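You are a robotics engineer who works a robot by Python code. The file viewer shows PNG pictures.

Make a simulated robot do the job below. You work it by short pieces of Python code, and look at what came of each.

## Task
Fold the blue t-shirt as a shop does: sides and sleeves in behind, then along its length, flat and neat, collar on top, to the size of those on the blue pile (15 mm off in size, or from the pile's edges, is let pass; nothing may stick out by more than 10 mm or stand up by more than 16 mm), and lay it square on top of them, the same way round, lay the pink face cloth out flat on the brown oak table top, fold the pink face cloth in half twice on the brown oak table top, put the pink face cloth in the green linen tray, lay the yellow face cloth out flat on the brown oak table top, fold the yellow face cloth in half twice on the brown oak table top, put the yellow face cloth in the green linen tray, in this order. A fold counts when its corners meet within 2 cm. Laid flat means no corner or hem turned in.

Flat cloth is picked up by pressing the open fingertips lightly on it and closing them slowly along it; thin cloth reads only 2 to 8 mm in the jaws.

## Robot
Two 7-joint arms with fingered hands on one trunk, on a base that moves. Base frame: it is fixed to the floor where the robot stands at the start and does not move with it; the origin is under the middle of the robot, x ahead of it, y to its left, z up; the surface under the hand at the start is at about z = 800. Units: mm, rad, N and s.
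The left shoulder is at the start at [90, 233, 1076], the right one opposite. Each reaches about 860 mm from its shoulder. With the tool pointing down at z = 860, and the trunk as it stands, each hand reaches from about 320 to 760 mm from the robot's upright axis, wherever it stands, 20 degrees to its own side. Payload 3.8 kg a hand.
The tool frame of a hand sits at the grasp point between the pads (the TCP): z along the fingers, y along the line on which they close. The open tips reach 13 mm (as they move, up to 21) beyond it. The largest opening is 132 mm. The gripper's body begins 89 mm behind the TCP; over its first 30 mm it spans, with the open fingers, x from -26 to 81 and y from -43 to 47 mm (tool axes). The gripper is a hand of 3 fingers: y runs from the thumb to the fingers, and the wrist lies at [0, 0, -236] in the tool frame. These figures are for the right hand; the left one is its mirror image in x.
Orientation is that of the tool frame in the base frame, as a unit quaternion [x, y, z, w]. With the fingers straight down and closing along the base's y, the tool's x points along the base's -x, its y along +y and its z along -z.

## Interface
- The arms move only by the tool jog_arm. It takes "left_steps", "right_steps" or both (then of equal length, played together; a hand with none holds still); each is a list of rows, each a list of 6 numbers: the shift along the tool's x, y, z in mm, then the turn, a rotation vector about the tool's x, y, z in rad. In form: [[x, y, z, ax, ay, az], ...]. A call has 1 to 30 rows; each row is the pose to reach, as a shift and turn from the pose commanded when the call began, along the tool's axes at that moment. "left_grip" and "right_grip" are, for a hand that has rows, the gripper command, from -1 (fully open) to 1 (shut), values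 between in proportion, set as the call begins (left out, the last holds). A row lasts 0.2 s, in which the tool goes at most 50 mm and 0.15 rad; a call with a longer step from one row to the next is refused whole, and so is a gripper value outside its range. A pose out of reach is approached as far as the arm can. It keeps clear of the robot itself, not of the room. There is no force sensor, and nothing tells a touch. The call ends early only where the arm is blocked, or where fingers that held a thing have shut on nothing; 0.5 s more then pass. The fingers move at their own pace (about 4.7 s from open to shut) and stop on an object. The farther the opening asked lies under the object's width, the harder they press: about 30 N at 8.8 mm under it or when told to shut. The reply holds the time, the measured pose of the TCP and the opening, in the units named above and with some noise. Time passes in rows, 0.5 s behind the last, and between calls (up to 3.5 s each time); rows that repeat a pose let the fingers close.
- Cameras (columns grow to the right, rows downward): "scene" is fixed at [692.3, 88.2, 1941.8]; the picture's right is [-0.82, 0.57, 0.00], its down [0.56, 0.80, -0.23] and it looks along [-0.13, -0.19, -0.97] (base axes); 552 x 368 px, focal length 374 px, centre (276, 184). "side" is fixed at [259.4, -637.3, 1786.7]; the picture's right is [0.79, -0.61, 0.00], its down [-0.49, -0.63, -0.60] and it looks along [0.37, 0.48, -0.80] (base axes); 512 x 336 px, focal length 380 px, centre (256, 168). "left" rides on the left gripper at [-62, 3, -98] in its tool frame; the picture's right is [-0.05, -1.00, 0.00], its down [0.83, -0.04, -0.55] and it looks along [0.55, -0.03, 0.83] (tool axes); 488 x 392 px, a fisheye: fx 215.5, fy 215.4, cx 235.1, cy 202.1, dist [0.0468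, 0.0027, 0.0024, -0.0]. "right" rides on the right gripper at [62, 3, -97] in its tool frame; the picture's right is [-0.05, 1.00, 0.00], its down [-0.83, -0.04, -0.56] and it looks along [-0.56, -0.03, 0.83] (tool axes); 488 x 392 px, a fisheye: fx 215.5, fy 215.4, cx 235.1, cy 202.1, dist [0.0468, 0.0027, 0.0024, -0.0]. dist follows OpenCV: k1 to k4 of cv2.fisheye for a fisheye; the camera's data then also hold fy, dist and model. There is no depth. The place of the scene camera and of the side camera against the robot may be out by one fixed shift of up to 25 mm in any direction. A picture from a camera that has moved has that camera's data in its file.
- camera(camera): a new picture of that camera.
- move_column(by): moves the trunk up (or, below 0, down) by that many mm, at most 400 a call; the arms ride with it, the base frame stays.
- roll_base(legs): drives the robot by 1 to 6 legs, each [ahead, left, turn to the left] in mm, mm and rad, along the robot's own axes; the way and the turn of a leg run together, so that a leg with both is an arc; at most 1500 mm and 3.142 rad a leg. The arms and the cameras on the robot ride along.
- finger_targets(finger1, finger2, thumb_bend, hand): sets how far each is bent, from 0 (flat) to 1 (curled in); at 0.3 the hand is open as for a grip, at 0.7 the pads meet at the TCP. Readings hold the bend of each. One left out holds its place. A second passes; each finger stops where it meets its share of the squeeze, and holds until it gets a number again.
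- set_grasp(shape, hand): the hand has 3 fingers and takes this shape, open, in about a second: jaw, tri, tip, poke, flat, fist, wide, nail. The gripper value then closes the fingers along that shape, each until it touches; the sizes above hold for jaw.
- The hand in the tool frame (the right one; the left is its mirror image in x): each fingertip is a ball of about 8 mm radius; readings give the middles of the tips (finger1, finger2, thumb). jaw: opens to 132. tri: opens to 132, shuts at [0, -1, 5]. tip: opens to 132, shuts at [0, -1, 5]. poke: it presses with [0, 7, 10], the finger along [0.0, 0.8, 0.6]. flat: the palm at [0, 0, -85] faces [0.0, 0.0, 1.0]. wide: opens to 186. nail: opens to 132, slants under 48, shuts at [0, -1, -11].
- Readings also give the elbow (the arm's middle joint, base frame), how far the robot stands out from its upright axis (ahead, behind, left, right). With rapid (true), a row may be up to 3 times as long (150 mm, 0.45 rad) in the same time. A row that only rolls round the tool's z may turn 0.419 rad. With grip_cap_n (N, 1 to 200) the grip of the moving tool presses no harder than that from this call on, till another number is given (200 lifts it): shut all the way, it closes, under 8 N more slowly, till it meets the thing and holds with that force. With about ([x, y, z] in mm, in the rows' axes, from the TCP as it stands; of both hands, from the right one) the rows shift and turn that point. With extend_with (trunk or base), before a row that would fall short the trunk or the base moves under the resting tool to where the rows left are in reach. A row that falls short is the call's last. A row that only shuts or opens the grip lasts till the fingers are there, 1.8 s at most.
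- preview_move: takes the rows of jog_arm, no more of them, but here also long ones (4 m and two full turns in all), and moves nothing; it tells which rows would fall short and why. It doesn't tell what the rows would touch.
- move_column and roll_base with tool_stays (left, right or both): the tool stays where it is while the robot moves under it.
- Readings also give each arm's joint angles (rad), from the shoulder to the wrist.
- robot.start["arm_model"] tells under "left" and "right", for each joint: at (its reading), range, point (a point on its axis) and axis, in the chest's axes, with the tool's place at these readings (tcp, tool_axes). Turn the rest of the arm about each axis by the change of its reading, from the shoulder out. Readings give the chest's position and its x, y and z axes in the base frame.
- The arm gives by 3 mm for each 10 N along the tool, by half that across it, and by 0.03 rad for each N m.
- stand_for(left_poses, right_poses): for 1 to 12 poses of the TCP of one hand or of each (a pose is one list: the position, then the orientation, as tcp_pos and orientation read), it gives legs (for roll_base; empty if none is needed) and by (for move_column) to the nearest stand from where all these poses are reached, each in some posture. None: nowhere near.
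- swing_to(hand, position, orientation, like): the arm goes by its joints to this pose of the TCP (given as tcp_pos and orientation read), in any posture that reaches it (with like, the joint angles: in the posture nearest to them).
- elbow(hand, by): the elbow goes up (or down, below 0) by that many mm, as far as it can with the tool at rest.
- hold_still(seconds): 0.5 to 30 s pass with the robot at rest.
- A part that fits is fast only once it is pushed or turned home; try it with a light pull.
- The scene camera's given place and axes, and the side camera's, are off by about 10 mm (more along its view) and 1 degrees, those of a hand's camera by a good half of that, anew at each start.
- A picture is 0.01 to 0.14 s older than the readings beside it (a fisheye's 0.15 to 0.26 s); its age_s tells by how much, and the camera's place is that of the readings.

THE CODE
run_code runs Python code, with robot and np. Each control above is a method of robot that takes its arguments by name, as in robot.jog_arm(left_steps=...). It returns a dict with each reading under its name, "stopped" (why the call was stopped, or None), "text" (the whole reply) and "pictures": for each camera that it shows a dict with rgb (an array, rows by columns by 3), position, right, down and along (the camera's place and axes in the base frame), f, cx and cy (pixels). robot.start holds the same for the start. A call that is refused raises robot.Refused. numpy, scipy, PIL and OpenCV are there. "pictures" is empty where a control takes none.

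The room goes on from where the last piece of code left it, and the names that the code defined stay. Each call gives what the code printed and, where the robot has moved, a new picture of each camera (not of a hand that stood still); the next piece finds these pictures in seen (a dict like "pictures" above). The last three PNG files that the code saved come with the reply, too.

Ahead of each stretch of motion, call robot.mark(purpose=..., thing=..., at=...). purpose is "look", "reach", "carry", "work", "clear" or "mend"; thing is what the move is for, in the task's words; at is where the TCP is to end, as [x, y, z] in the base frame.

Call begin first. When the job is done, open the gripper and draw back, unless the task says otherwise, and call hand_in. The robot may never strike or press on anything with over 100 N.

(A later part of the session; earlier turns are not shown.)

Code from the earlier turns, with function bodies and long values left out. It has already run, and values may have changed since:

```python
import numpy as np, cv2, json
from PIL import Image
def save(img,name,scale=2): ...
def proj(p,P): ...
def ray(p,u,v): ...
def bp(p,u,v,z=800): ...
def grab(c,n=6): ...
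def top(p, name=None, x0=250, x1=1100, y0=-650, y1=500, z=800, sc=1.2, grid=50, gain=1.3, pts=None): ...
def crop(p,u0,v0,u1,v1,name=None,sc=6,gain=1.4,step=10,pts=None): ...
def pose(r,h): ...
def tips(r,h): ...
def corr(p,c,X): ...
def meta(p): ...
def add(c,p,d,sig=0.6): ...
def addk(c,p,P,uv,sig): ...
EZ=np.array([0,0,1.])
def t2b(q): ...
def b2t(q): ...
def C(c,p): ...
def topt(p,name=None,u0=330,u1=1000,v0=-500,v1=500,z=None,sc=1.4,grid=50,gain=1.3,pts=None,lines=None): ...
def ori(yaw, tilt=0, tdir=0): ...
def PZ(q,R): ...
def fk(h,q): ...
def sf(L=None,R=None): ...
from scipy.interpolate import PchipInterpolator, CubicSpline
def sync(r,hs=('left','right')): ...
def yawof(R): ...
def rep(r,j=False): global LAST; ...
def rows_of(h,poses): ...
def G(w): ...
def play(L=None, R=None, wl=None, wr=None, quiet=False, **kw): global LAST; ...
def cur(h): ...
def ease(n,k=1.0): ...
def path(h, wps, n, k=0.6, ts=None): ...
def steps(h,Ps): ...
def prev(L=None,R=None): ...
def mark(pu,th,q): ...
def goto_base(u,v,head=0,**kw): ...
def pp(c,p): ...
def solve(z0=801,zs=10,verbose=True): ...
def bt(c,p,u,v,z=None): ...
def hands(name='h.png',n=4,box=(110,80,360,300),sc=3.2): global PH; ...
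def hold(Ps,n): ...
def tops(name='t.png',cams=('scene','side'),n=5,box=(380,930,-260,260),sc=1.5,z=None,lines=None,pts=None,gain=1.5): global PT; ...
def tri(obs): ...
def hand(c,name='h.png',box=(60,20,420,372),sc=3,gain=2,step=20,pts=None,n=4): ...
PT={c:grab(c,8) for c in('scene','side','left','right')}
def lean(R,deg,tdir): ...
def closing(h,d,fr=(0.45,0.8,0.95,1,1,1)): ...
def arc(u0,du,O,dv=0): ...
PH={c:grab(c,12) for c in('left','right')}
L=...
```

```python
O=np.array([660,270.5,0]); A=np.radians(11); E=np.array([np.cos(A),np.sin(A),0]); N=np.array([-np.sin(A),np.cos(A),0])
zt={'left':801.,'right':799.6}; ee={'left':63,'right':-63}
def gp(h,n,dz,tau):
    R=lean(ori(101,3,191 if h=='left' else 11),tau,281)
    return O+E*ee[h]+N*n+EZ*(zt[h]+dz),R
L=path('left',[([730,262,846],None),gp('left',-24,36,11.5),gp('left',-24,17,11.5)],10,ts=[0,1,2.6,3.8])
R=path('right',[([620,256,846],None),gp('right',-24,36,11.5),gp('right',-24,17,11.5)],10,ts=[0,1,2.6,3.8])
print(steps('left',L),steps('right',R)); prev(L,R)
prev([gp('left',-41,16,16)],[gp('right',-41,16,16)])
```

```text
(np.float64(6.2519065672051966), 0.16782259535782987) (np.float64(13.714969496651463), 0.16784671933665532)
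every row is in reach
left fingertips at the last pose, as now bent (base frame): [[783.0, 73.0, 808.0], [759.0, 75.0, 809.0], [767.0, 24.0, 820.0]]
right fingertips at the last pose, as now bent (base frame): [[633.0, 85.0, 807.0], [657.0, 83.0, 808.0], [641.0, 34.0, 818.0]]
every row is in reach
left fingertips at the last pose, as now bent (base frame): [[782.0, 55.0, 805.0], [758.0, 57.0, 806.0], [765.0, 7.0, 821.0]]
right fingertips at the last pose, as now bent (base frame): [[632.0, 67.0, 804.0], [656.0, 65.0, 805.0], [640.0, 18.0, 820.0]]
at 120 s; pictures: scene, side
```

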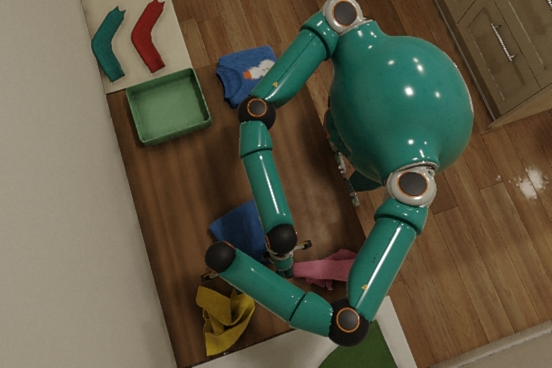

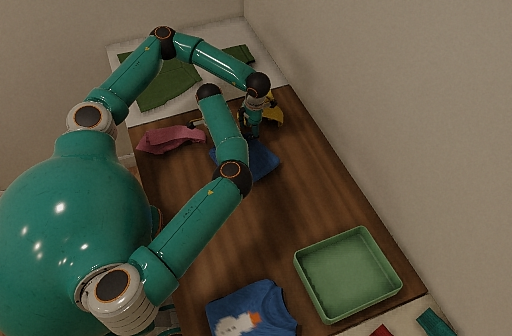

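```python
mark('reach','blue t-shirt',gp('left',-24,17,11.5)[0])
L=path('left',[([732,262,846],None),gp('left',-24,36,11.5),gp('left',-24,18,11.5)],12,ts=[0,1,2.6,3.8])
R=path('right',[([620,256,846],None),gp('right',-24,36,11.5),gp('right',-24,18,11.5)],12,ts=[0,1,2.6,3.8])
r=play(L,R,wl=38,wr=38); rep(r,True)
hands(box=(110,100,360,330),sc=3.2)
```

```text
left uvz [726.7 259.1 819.5] err [0.3 0.1 0.5] rot err 0.006 yaw 100.8 w 38.4 tips y [ 26.4  27.1 -28.4] z [5.4 5.  3.5]
right uvz [602.3 234.1 818.2] err [-0.4 -0.9  0.6] rot err 0.002 yaw 101.0 w 39.1 tips y [ 27.   27.2 -28. ] z [5.5 5.3 3.8]
t 122.9 base [206. -30.] head -0.3 chest [ 251.8  -26.8 1063.7]
left uvz [726.7 259.1 819.5] err [0.3 0.1 0.5] rot err 0.006 yaw 100.8 w 38.4 tips y [ 26.4  27.1 -28.4] z [5.4 5.  3.5]
   q [1.83, 1.48, -1.43, 1.76, -1.28, 1.24, -0.74] elbow [ 486.1  469.2 1110. ]
right uvz [602.3 234.1 818.2] err [-0.4 -0.9  0.6] rot err 0.002 yaw 101.0 w 39.1 tips y [ 27.   27.2 -28. ] z [5.5 5.3 3.8]
   q [2.28, -0.32, -1.41, 0.62, 1.59, -1.65, -0.36] elbow [ 503.1  -10.7 1072.8]
t 122.9 base [206. -30.] head -0.3 chest [ 251.8  -26.8 1063.7]
at 123 s; pictures: scene, right, left, side, h.png
```

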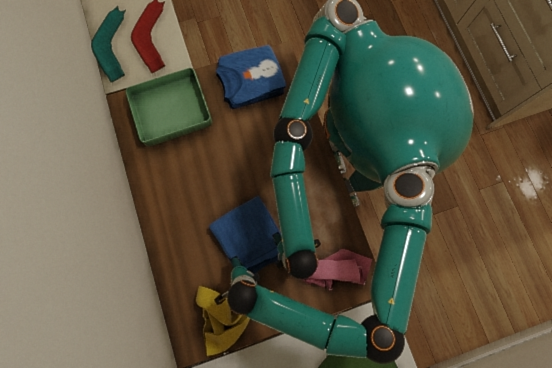

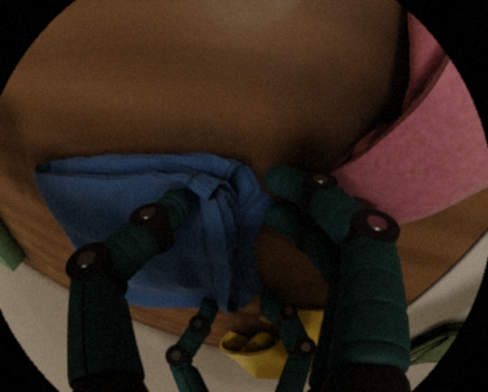

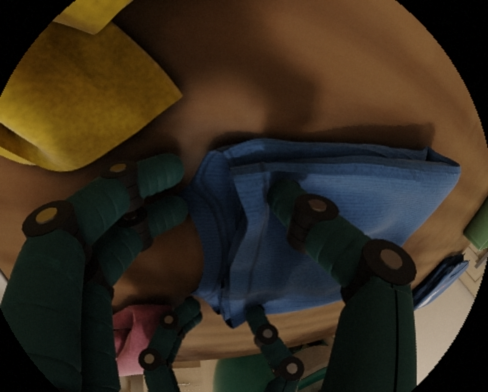

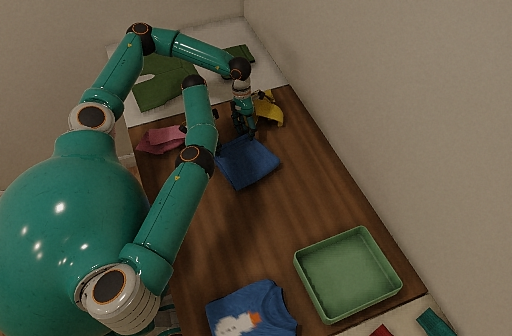

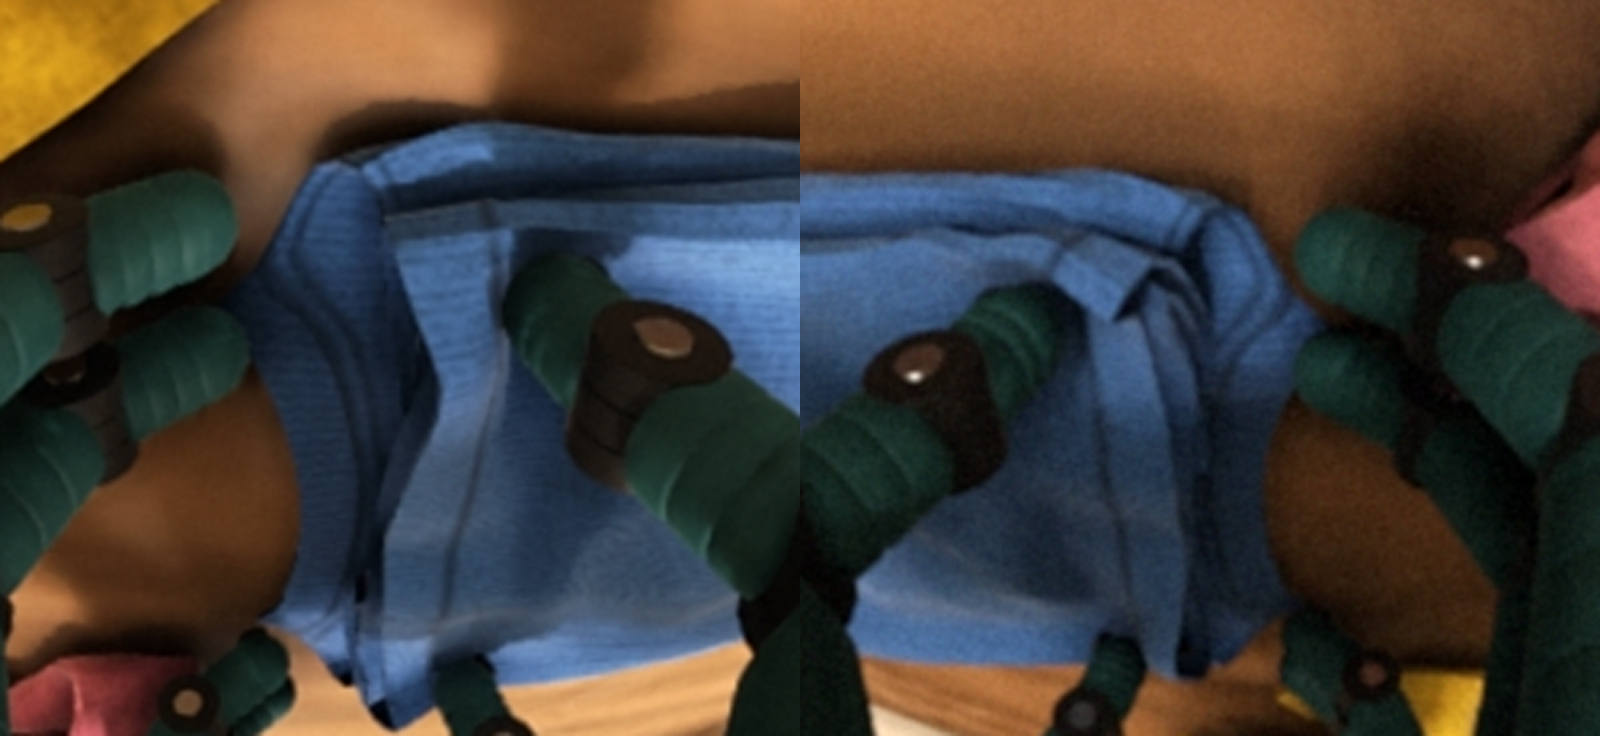

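```python
r=play([gp('left',-24,16,11.5)],[gp('right',-24,16.2,11.5)])
fr=(0.28,0.46,0.62,0.77,0.9,1,1,1,1)
mark('carry','blue t-shirt',[590,-322,865])
r=play([gp('left',-24-17*f,16-0.8*f,11.5+4*f) for f in fr],[gp('right',-24-17*f,16.2-0.8*f,11.5+4*f) for f in fr],wl=0,wr=0,grip_cap_n=10)
hands('h0.png',box=(110,100,360,330),sc=3.2)
r=play(path('left',[gp('left',-55,55,5)],5),path('right',[gp('right',-55,56,5)],5))
hands(box=(110,100,360,330),sc=3.2)
```

```text
left uvz [726.7 259.4 818.8] err [0.3 0.5 1.8] rot err 0.006 yaw 100.9 w 38.4 tips y [ 26.4  27.1 -28.4] z [5.4 5.  3.5]
right uvz [602.3 234.1 816.5] err [-0.4 -0.9  0.7] rot err 0.002 yaw 101.0 w 39.1 tips y [ 27.   27.2 -28. ] z [5.5 5.3 3.8]
t 123.3 base [206. -30.] head -0.3 chest [ 251.2  -26.7 1063.9]
left uvz [729.6 242.5 818. ] err [-0.1  0.2  1.8] rot err 0.006 yaw 100.7 w 0.0 tips y [  7.    7.1 -14. ] z [6.1 6.5 4.5]
right uvz [605.3 217.8 816.3] err [-0.7 -0.5  1.3] rot err 0.004 yaw 101.1 w 0.0 tips y [  5.9   7.2 -13. ] z [5.8 6.2 4.2]
t 125.5 base [206. -30.] head -0.3 chest [ 251.1  -26.7 1063.8]
left uvz [732.7 229.  856.1] err [0.4 0.5 0.1] rot err 0.004 yaw 100.9 w 0.0 tips y [  5.9   7.2 -11.6] z [5.5 6.3 4.8]
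right uvz [608.7 204.2 855.7] err [ 0.  -0.3  0.1] rot err 0.005 yaw 101.2 w 0.0 tips y [  5.9   6.  -11.7] z [5.8 4.6 4.7]
t 129.7 base [206.  -30.1] head -0.3 chest [ 251.8  -26.6 1062.5]
at 130 s; pictures: scene, right, left, side, h0.png, h.png
```

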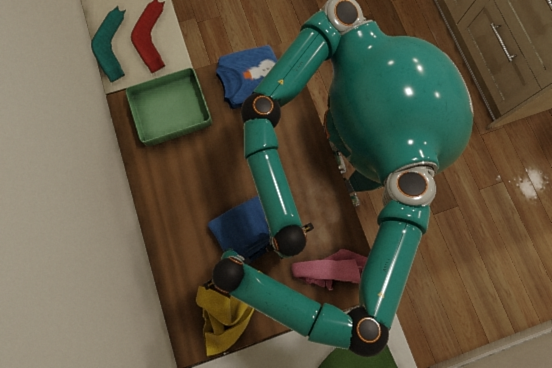

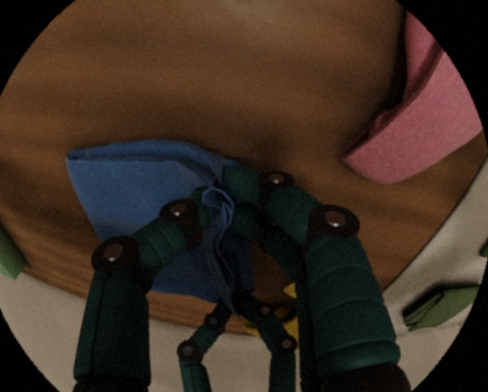

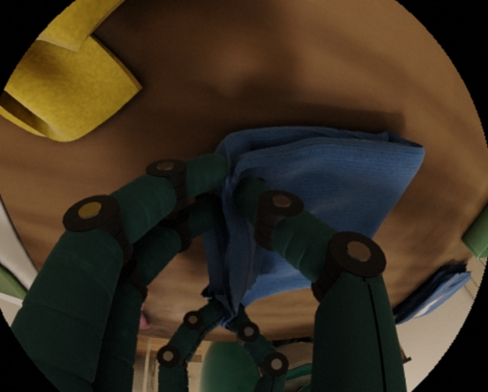

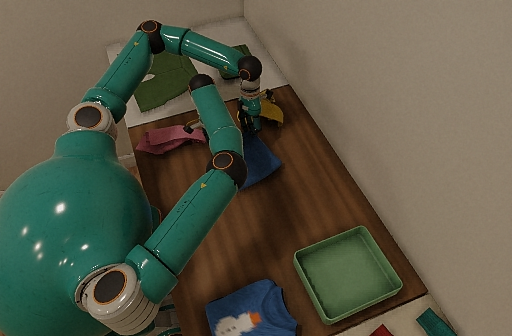

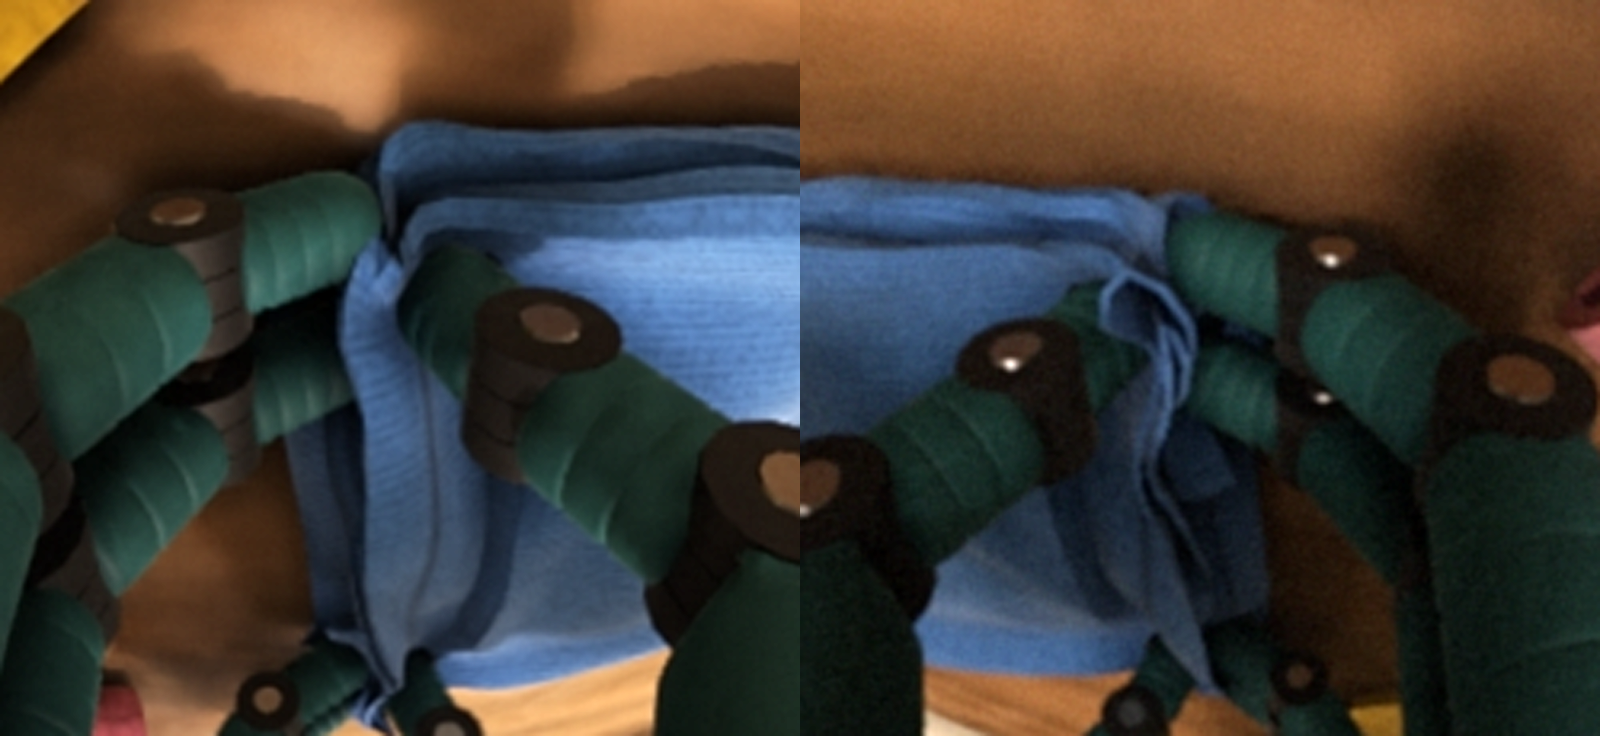

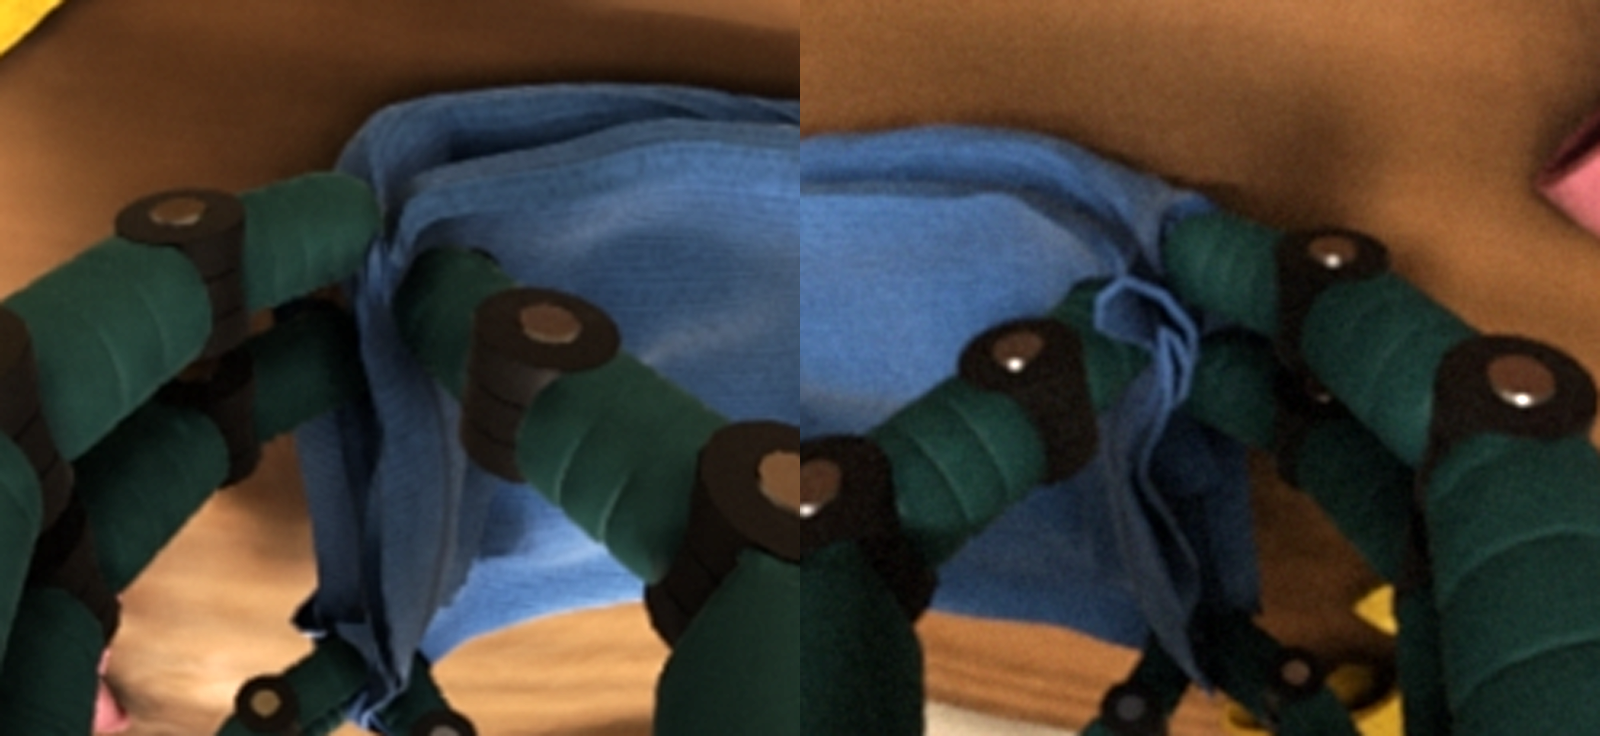

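```python
def pair(c,ang,tau=0,half=63):
    # c: centre (u,v,z); ang: direction from the right hand to the left; tau: lean of the fingers toward the tool's +y side
    a=np.radians(ang); e=np.array([np.cos(a),np.sin(a),0]); out=[]
    for sg,d in((1,ang+180),(-1,ang)):
        out.append((np.array(c,float)+sg*half*e,lean(ori(ang+90,3,d),tau,ang+90)))
    return out
def pairpath(keys,n,ts=None,k=0.6):
    K=np.array(keys,float)
    if ts is None: ts=np.r_[0,np.cumsum([max(np.linalg.norm(d[:3]),5*abs(d[3]),1) for d in np.diff(K,axis=0)])]
    ts=np.array(ts,float)/ts[-1]; f=PchipInterpolator(ts,K)
    Q=[pair(q[:3],q[3],q[4],q[5]) for q in f(np.clip(ease(n,k),0,1))]
    return [q[0] for q in Q],[q[1] for q in Q]
def cn(n,z): return list((O+N*n)[:2])+[z]
keys=[cn(-55,855.8)+[11,-5,63],cn(-120,915)+[11,0,63],cn(-178,975)+[11,0,63],[672,62,1022,22,0,63],[600,-15,1028,62,0,63],[548,-52,1028,90,0,63]]
L,R=pairpath(keys,30,ts=[0,1,2,3,4.7,6],k=0.5)
print(steps('left',L),steps('right',R)); prev(L,R)
```

```text
(np.float64(21.054872174459412), 0.12666442680168316) (np.float64(22.087683670482424), 0.12666442680168316)
every row is in reach
left fingertips at the last pose, as now bent (base frame): [[527.0, -126.0, 1022.0], [520.0, -149.0, 1023.0], [541.0, -143.0, 1023.0]]
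right fingertips at the last pose, as now bent (base frame): [[486.0, -271.0, 1022.0], [493.0, -248.0, 1024.0], [507.0, -264.0, 1023.0]]
at 130 s; pictures: scene, side
```

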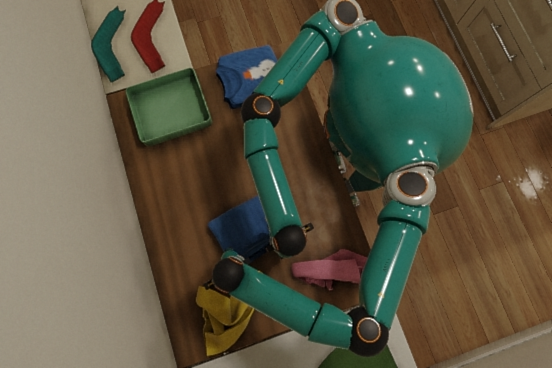

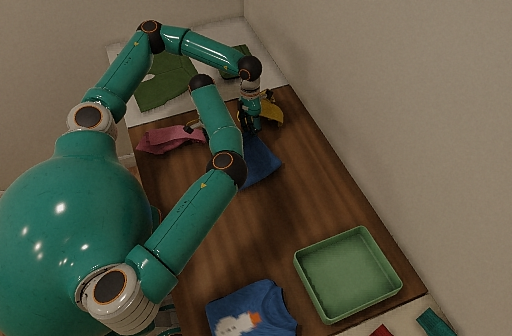

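```python
L,R=pairpath(keys[:3],12,k=0.5)
r=play(L,R)
hands(box=(90,60,380,360),sc=2.7); crop(grab('side',6),170,90,320,230,'s.png',sc=7,gain=2,step=0);
```

```text
left uvz [755.9 107.4 975.5] err [ 0.1 -0.4  0.5] rot err 0.003 yaw 100.9 w 0.0 tips y [  5.9   7.2 -11.6] z [5.5 6.3 4.8]
right uvz [631.8  83.  975.7] err [-0.3 -0.8  0.7] rot err 0.005 yaw 101.2 w 0.0 tips y [  5.9   6.  -11.7] z [5.8 4.6 4.7]
t 132.6 base [206.  -30.1] head -0.3 chest [ 251.6  -26.7 1062.9]
at 133 s; pictures: scene, right, left, side, h.png, s.png
```

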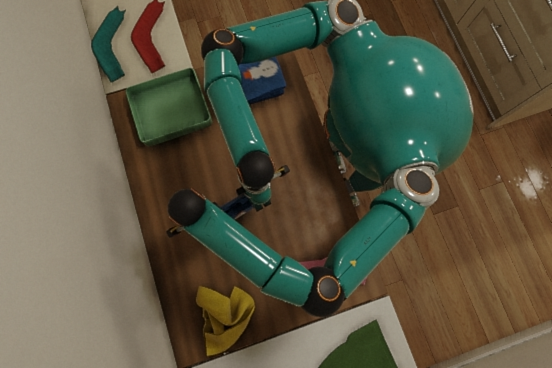

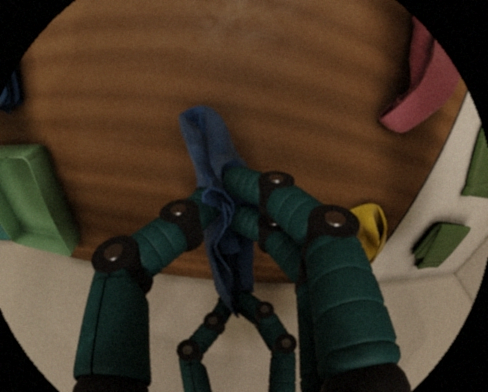

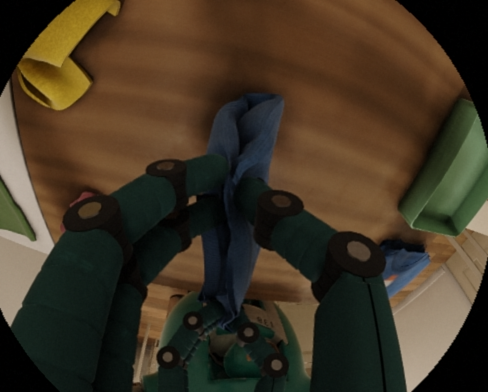

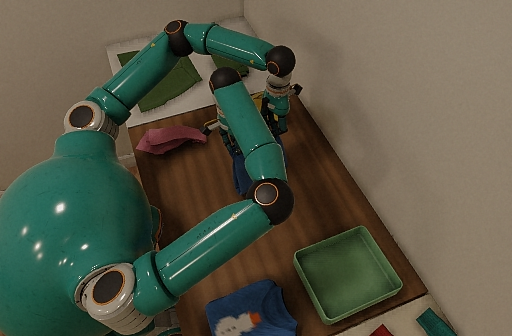

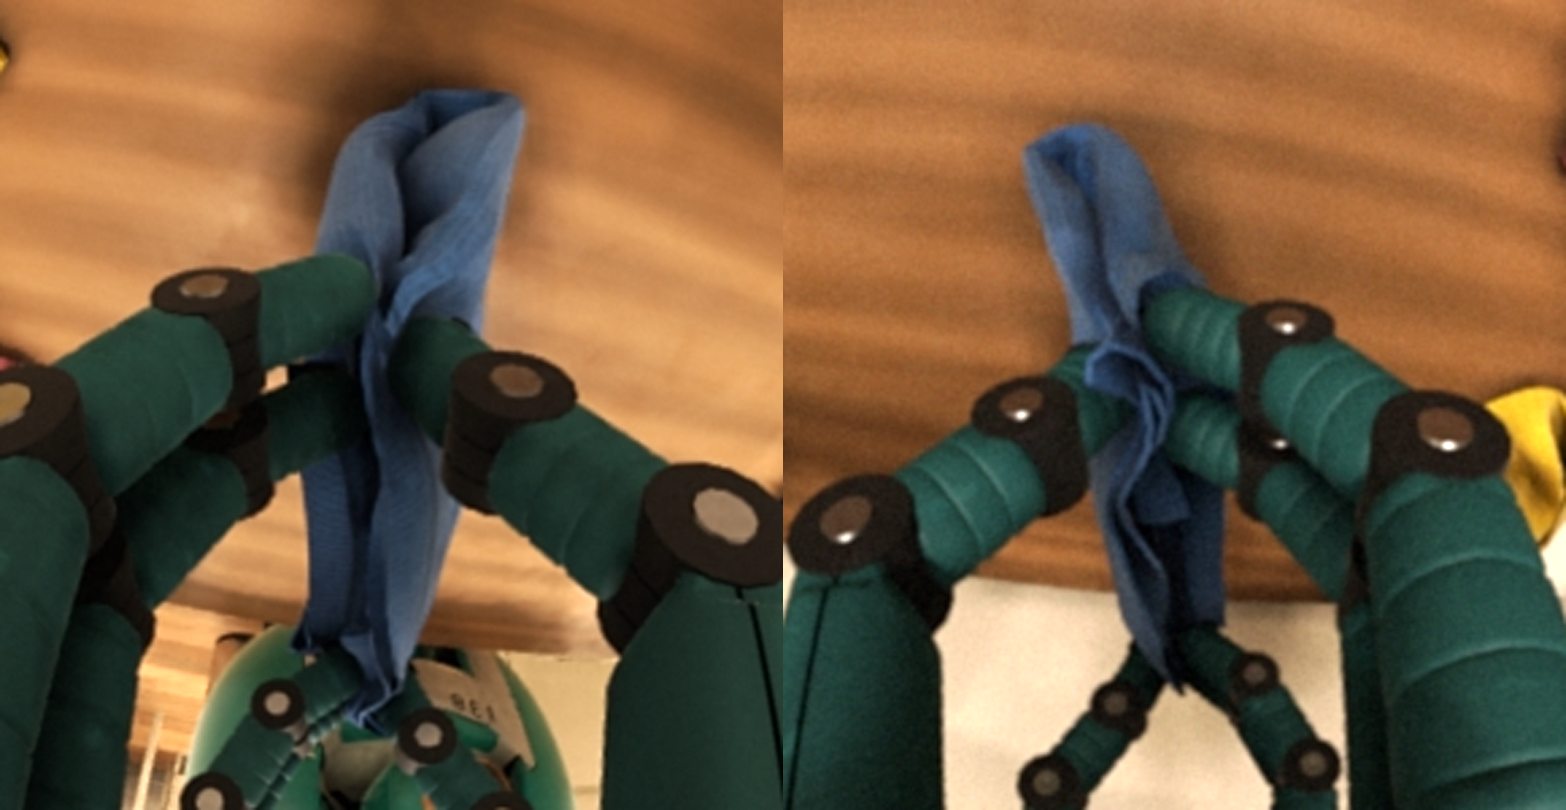

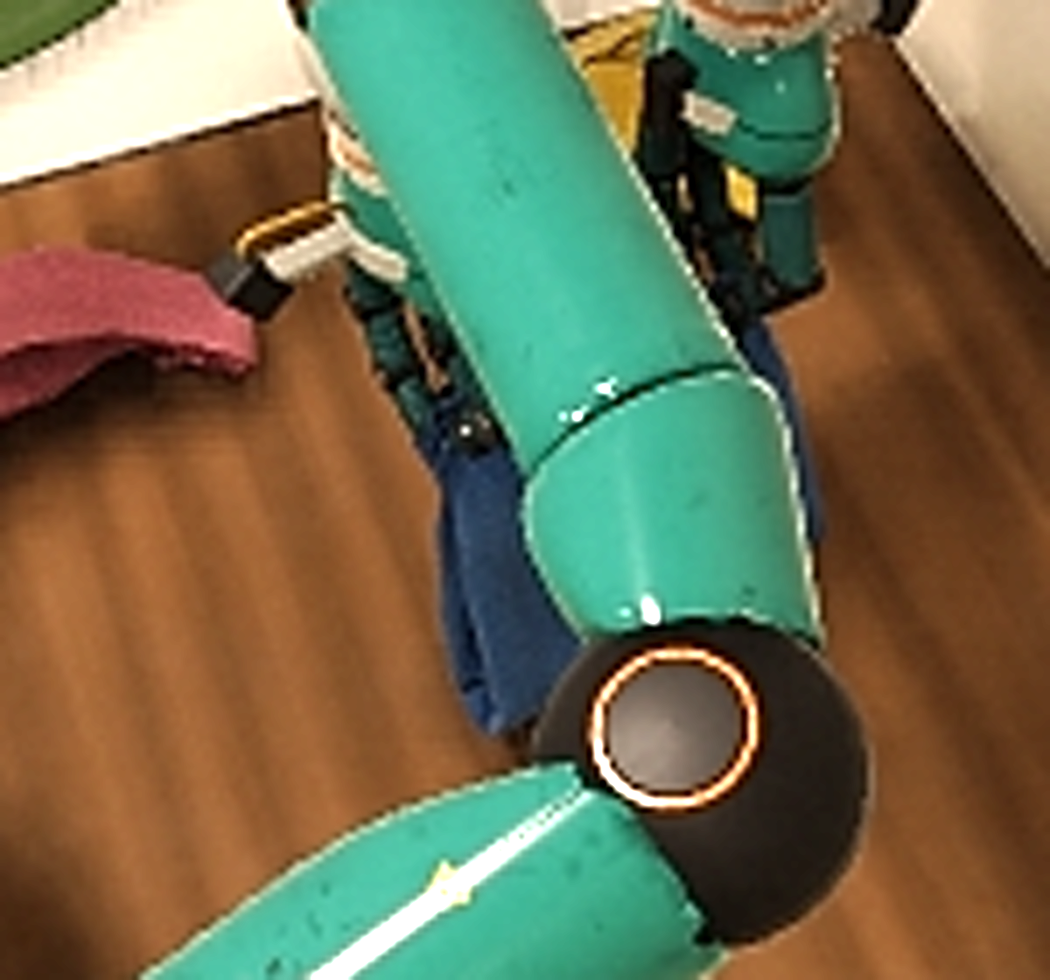

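```python
L,R=pairpath(keys[2:],17,ts=[0,1,2.7,4],k=0.6)
print(steps('left',L),steps('right',R))
r=play(L,R)
r=goto_base(100,-300)
hands(box=(90,20,380,360),sc=2.7); tops('t0.png',box=(350,700,-480,-180),sc=2.5,z=833,gain=2)
```

```text
(np.float64(27.323592709757058), 0.1730188352965397) (np.float64(28.05782738289518), 0.1730188352965397)
Traceback (most recent call last):
  File "code61", line 4, in <module>
    r=play(L,R)
  File "code9", line 35, in play
    r=robot.jog_arm(**a); CMD.update(ends)
Refused: row 8 steps farther than a row can; nothing moved
at 133 s; pictures: scene, side
```

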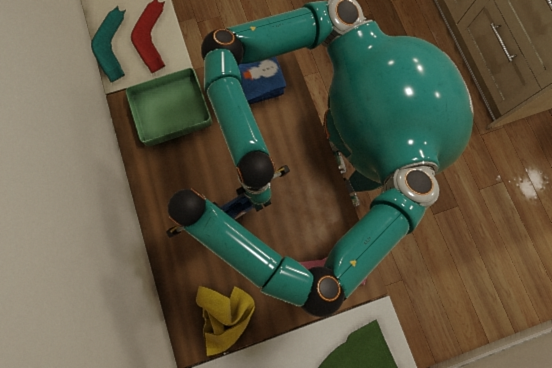

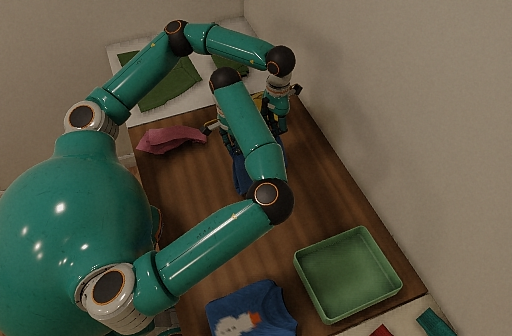

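```python
L,R=pairpath(keys[2:],21,ts=[0,1,2.7,4],k=0.6)
print(steps('left',L),steps('right',R))
r=play(L,R)
r=goto_base(100,-300)
hands(box=(90,20,380,360),sc=2.7); tops('t0.png',box=(350,700,-480,-180),sc=2.5,z=833,gain=2)
```

```text
(np.float64(22.16757365556363), 0.14039043823918188) (np.float64(23.063184287848138), 0.14039043823918188)
left uvz [ 547.4   10.9 1027.8] err [-0.6 -0.1 -0.2] rot err 0.003 yaw 180.0 w 0.0 tips y [  5.9   6.  -10.1] z [5.5 4.6 3.9]
right uvz [ 548.3 -115.6 1028. ] err [ 0.3 -0.6  0. ] rot err 0.004 yaw -179.8 w 0.0 tips y [  5.9   4.9 -10. ] z [5.8 5.5 3.8]
t 138.1 base [206.  -30.1] head -0.3 chest [ 251.6  -26.8 1063.4]
left uvz [ 442.9 -252.3 1028.4] err [0. 0. 0.] rot err 0.000 yaw -179.9 w 0.0 tips y [  5.9   6.  -10.1] z [5.5 4.6 3.9]
   q [2.64, 1.04, -1.46, 2.1, -0.93, 1.44, 1.6] elbow [ 427.1   59.3 1268.2]
right uvz [ 443.1 -379.  1027.9] err [0. 0. 0.] rot err 0.000 yaw -179.8 w 0.0 tips y [  5.9   4.9 -10. ] z [5.8 5.5 3.8]
   q [2.19, 1.06, -0.91, 2.17, 2.1, -1.78, -1.42] elbow [ 462.5 -674.1 1171.1]
t 141.7 base [ 105.9 -286.6] head -0.3 chest [ 146.8 -290.7 1063.1]
at 147 s; pictures: scene, right, left, side, h.png, t0.png
```

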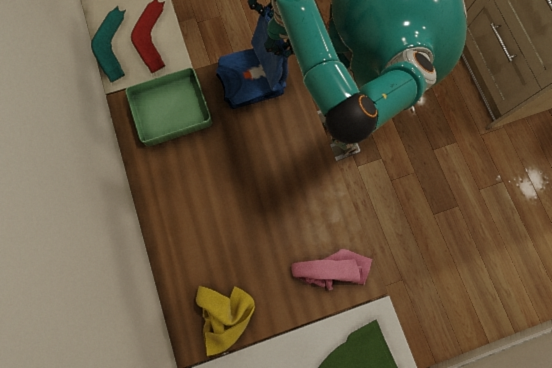

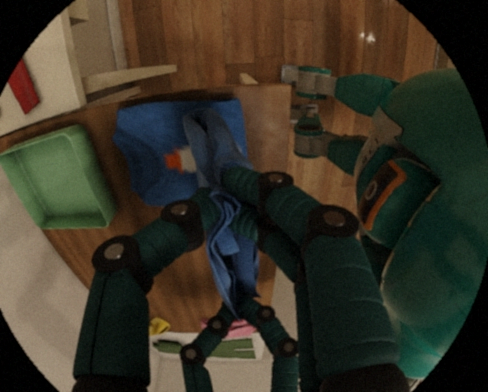

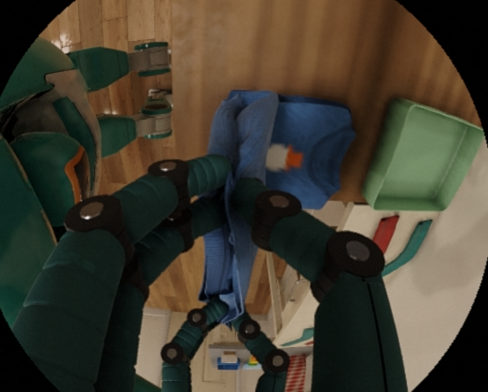

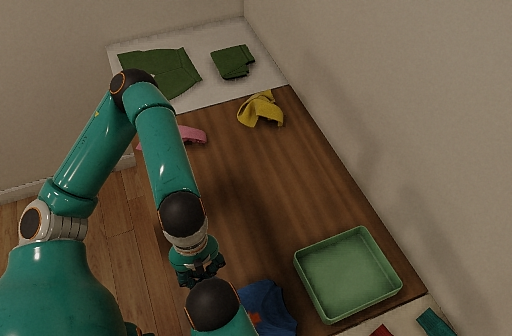

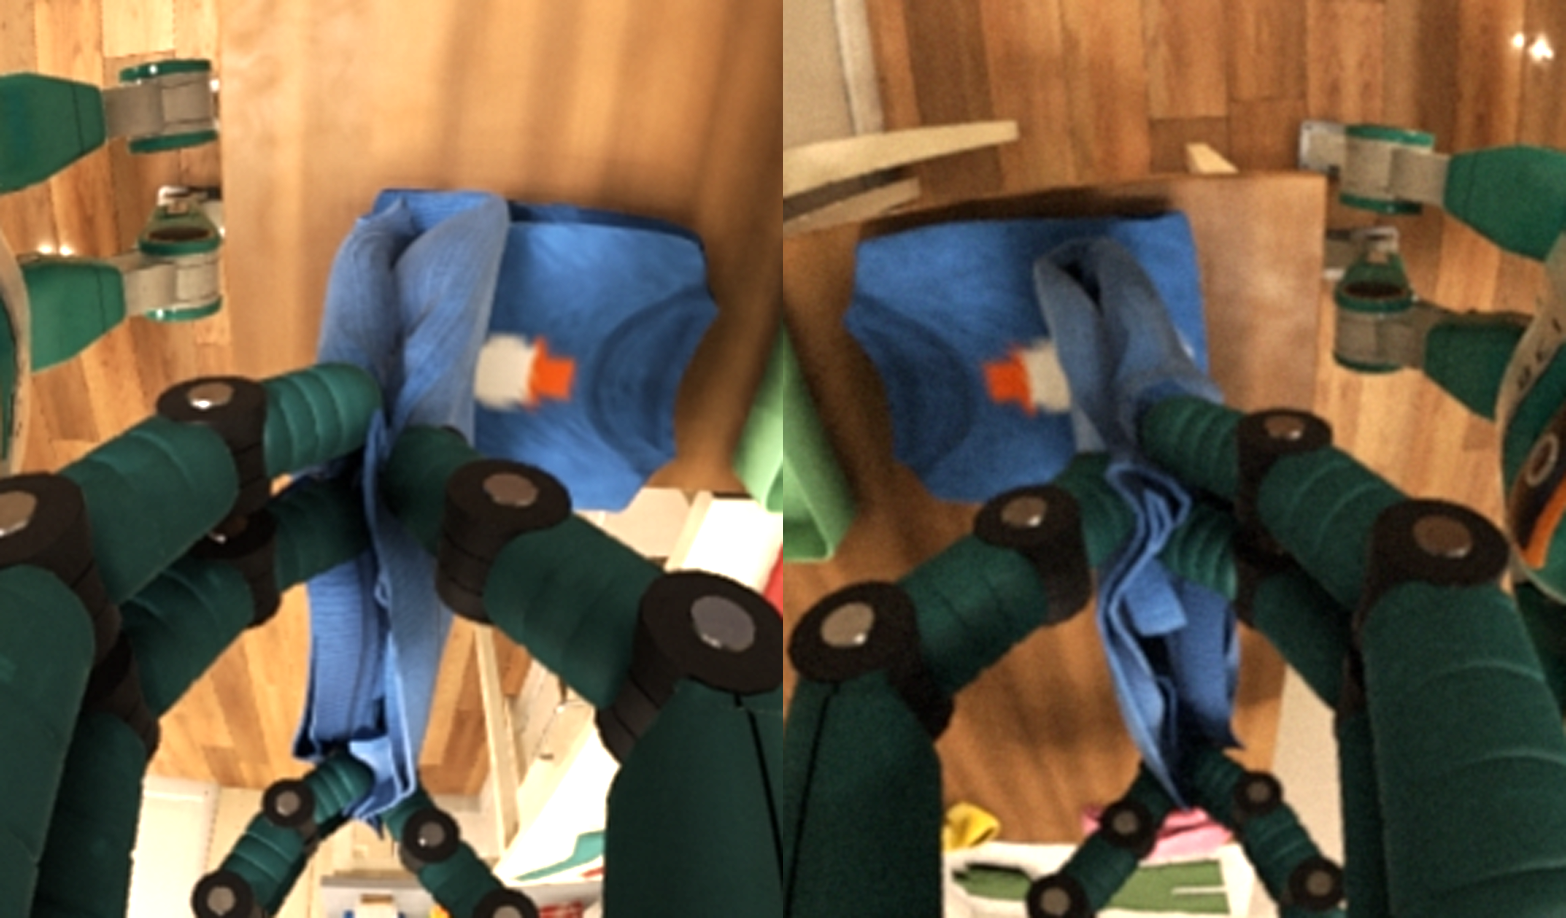

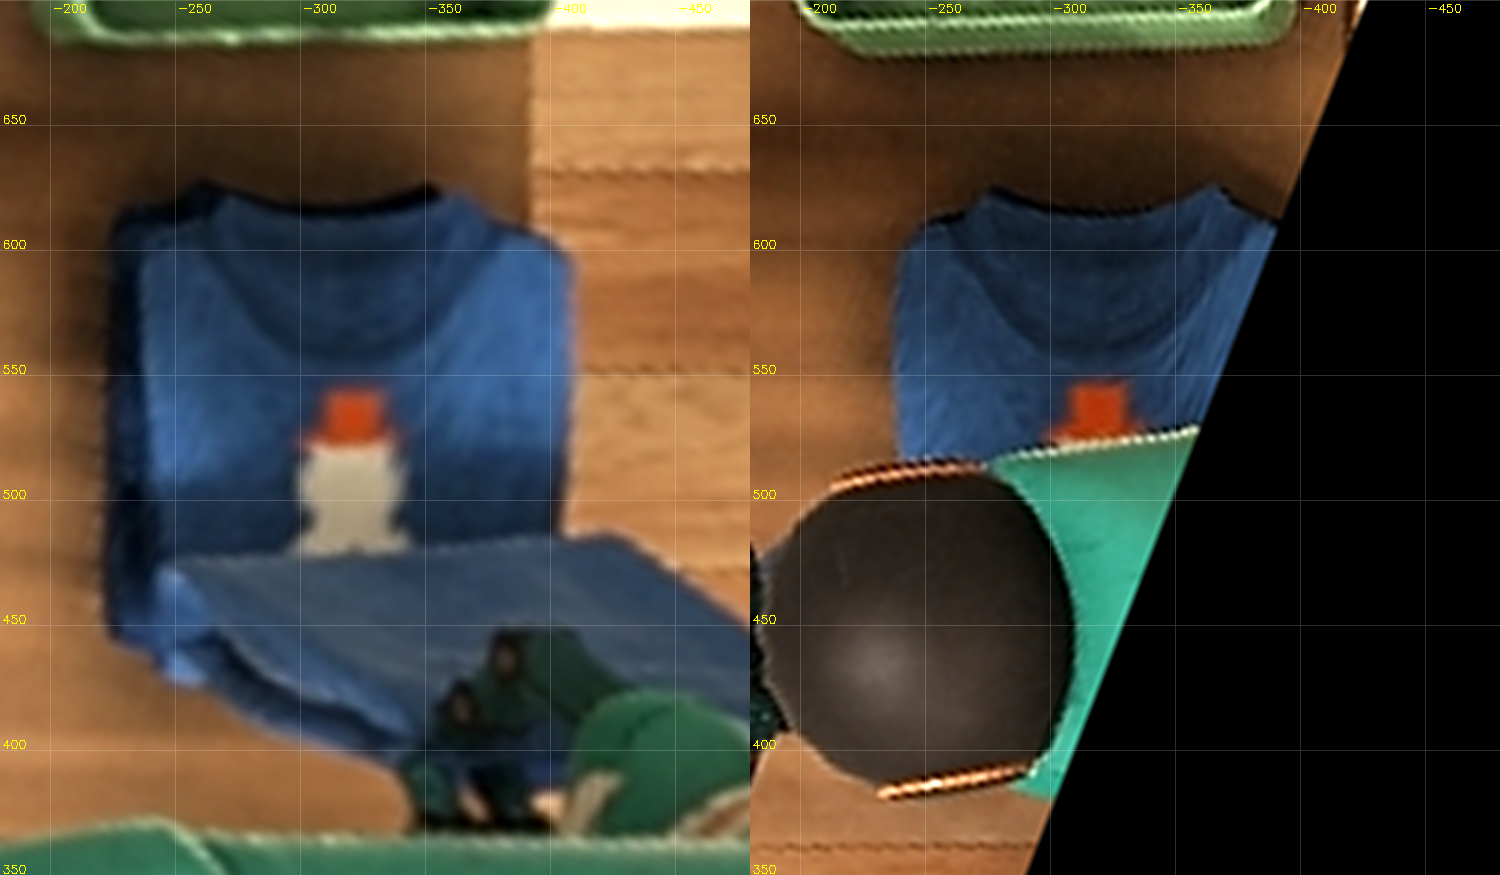

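```python
PH={c:grab(c,8) for c in('left','right')}
Image.fromarray(np.hstack([topt(C(c,PH[c]),None,380,660,-440,-200,z=833,sc=3,grid=20,gain=2) for c in('left','right')])).save('t.png')
sc_=C('scene',PT['scene'])
def sp(u,v,z=833,c=None): return tuple(proj(sc_ if c is None else c,t2b([u,v,z])))
print('L corner',b2t(tri([('left',PH['left'],(274,93)),('scene',PT['scene'],sp(475,-248))])))
print('L front',b2t(tri([('left',PH['left'],(232,98)),('scene',PT['scene'],sp(432,-250))])))
print('R corner',b2t(tri([('right',PH['right'],(184,116)),('scene',PT['scene'],sp(487,-422))])))
print('hat',b2t(tri([('right',PH['right'],(173,160.5)),('left',PH['left'],(295,159.5))])))
crop(PT['scene'],210,0,310,115,'a.png',sc=9,gain=2,step=10);
```

```text
L corner [ 484.1 -221.4  888.4]
L front [ 441.4 -231.2  873.7]
R corner [ 493.9 -392.5  879. ]
hat [ 533.8 -317.7  834.1]
at 147 s; pictures: t.png, a.png
```

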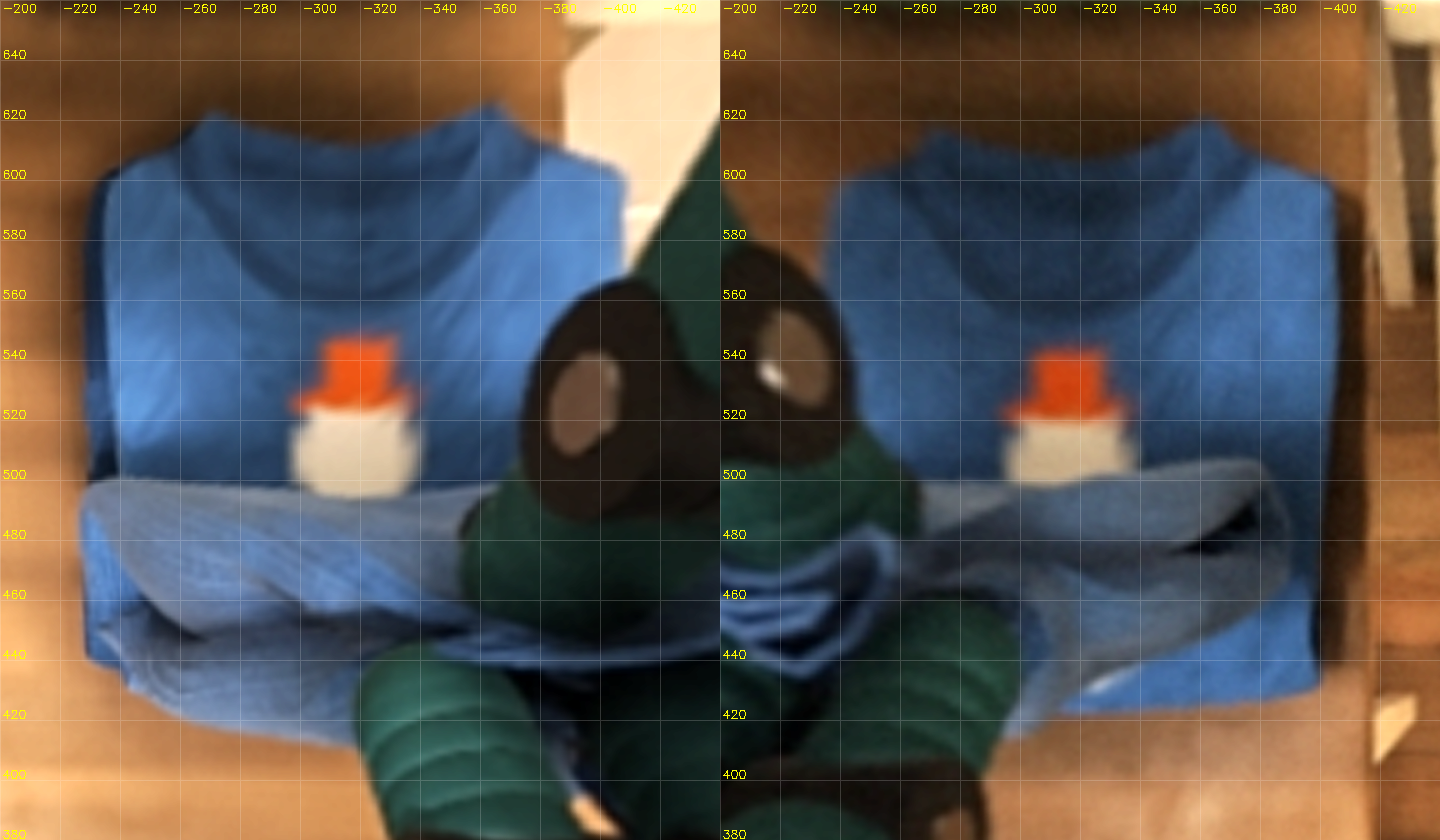

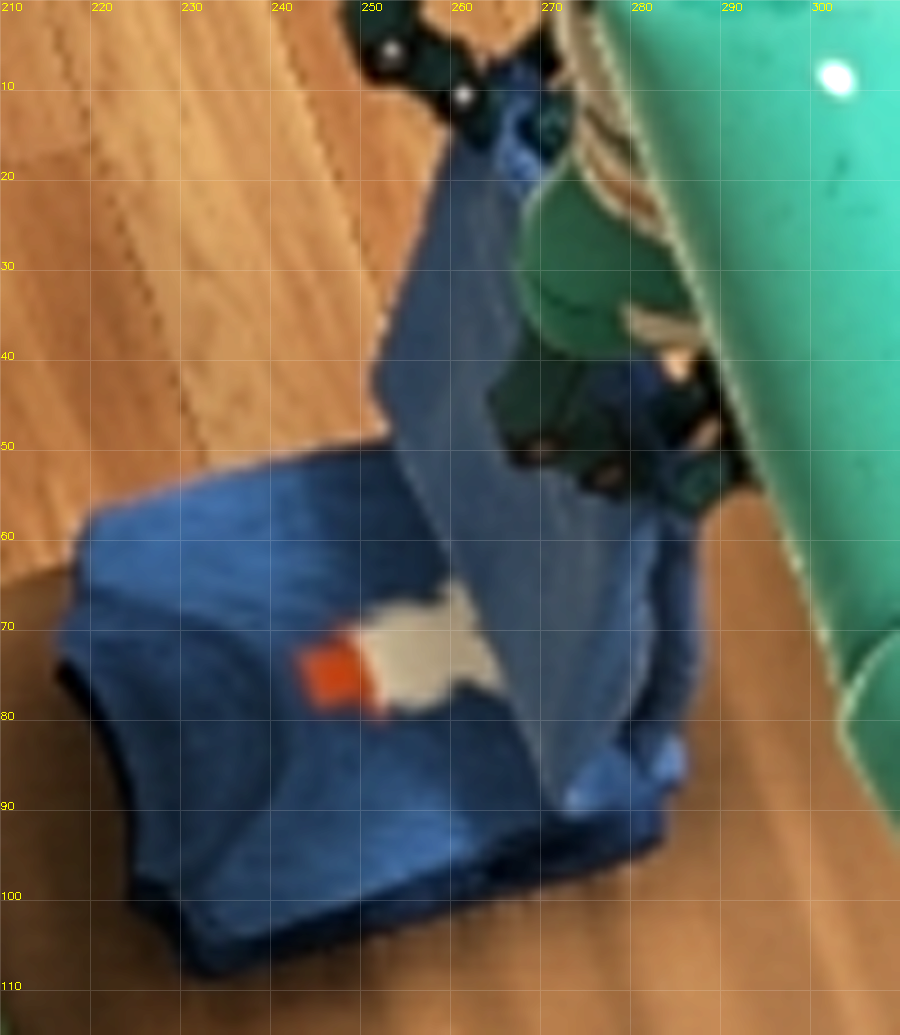

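```python
c0=(cur('left')[0]+cur('right')[0])/2; print(c0)
keys=[list(c0)+[90,0,63.3],[402,-328,1012,90,0,63.3],[394,-329,982,90,0,63.3]]
L,R=pairpath(keys,12,k=0.8); prev(L,R)
```

```text
[ 443.  -315.7 1028.2]
every row is in reach
left fingertips at the last pose, as now bent (base frame): [[304.0, -350.0, 975.0], [297.0, -373.0, 978.0], [316.0, -366.0, 978.0]]
right fingertips at the last pose, as now bent (base frame): [[263.0, -494.0, 975.0], [270.0, -472.0, 978.0], [281.0, -487.0, 978.0]]
at 147 s; pictures: scene, side
```

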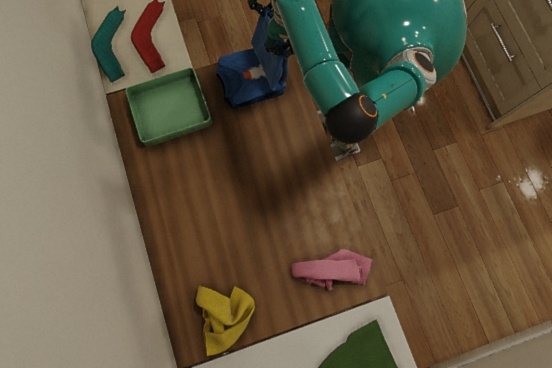

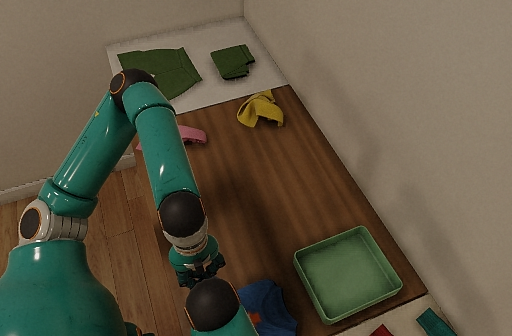

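```python
r=play(L,R)
def pileview(n=6):
    global PH,PT
    PH={c:grab(c,n) for c in('left','right')}; PT={'scene':grab('scene',n)}
    Image.fromarray(np.hstack([crop(PH[c],90,20,380,360,None,sc=2.7,gain=2,step=0) for c in('left','right')])).save('h.png')
    Image.fromarray(np.hstack([topt(C(c,p),None,370,660,-440,-200,z=838,sc=2.3,grid=20,gain=2,lines=[PILE]) for c,p in(('left',PH['left']),('right',PH['right']),('scene',PT['scene']))])).save('t.png')
PILE=[(425,-246),(600,-235),(622,-271),(622,-366),(600,-408),(432,-402),(425,-320),(425,-246)]
pileview(); crop(PT['scene'],210,0,320,115,'a.png',sc=8,gain=2,step=10);
```

```text
left uvz [ 394.5 -265.6  982.3] err [0.5 0.1 0.3] rot err 0.002 yaw 180.0 w 0.0 tips y [  5.9   6.  -10.1] z [5.5 4.6 3.9]
right uvz [ 393.6 -392.   982. ] err [-0.4  0.3  0. ] rot err 0.005 yaw -179.8 w 0.0 tips y [  5.9   4.9 -10. ] z [5.8 5.5 3.8]
t 149.8 base [ 105.8 -286.8] head -0.3 chest [ 146.7 -290.5 1063.1]
at 150 s; pictures: scene, right, left, side, h.png, t.png, a.png
```

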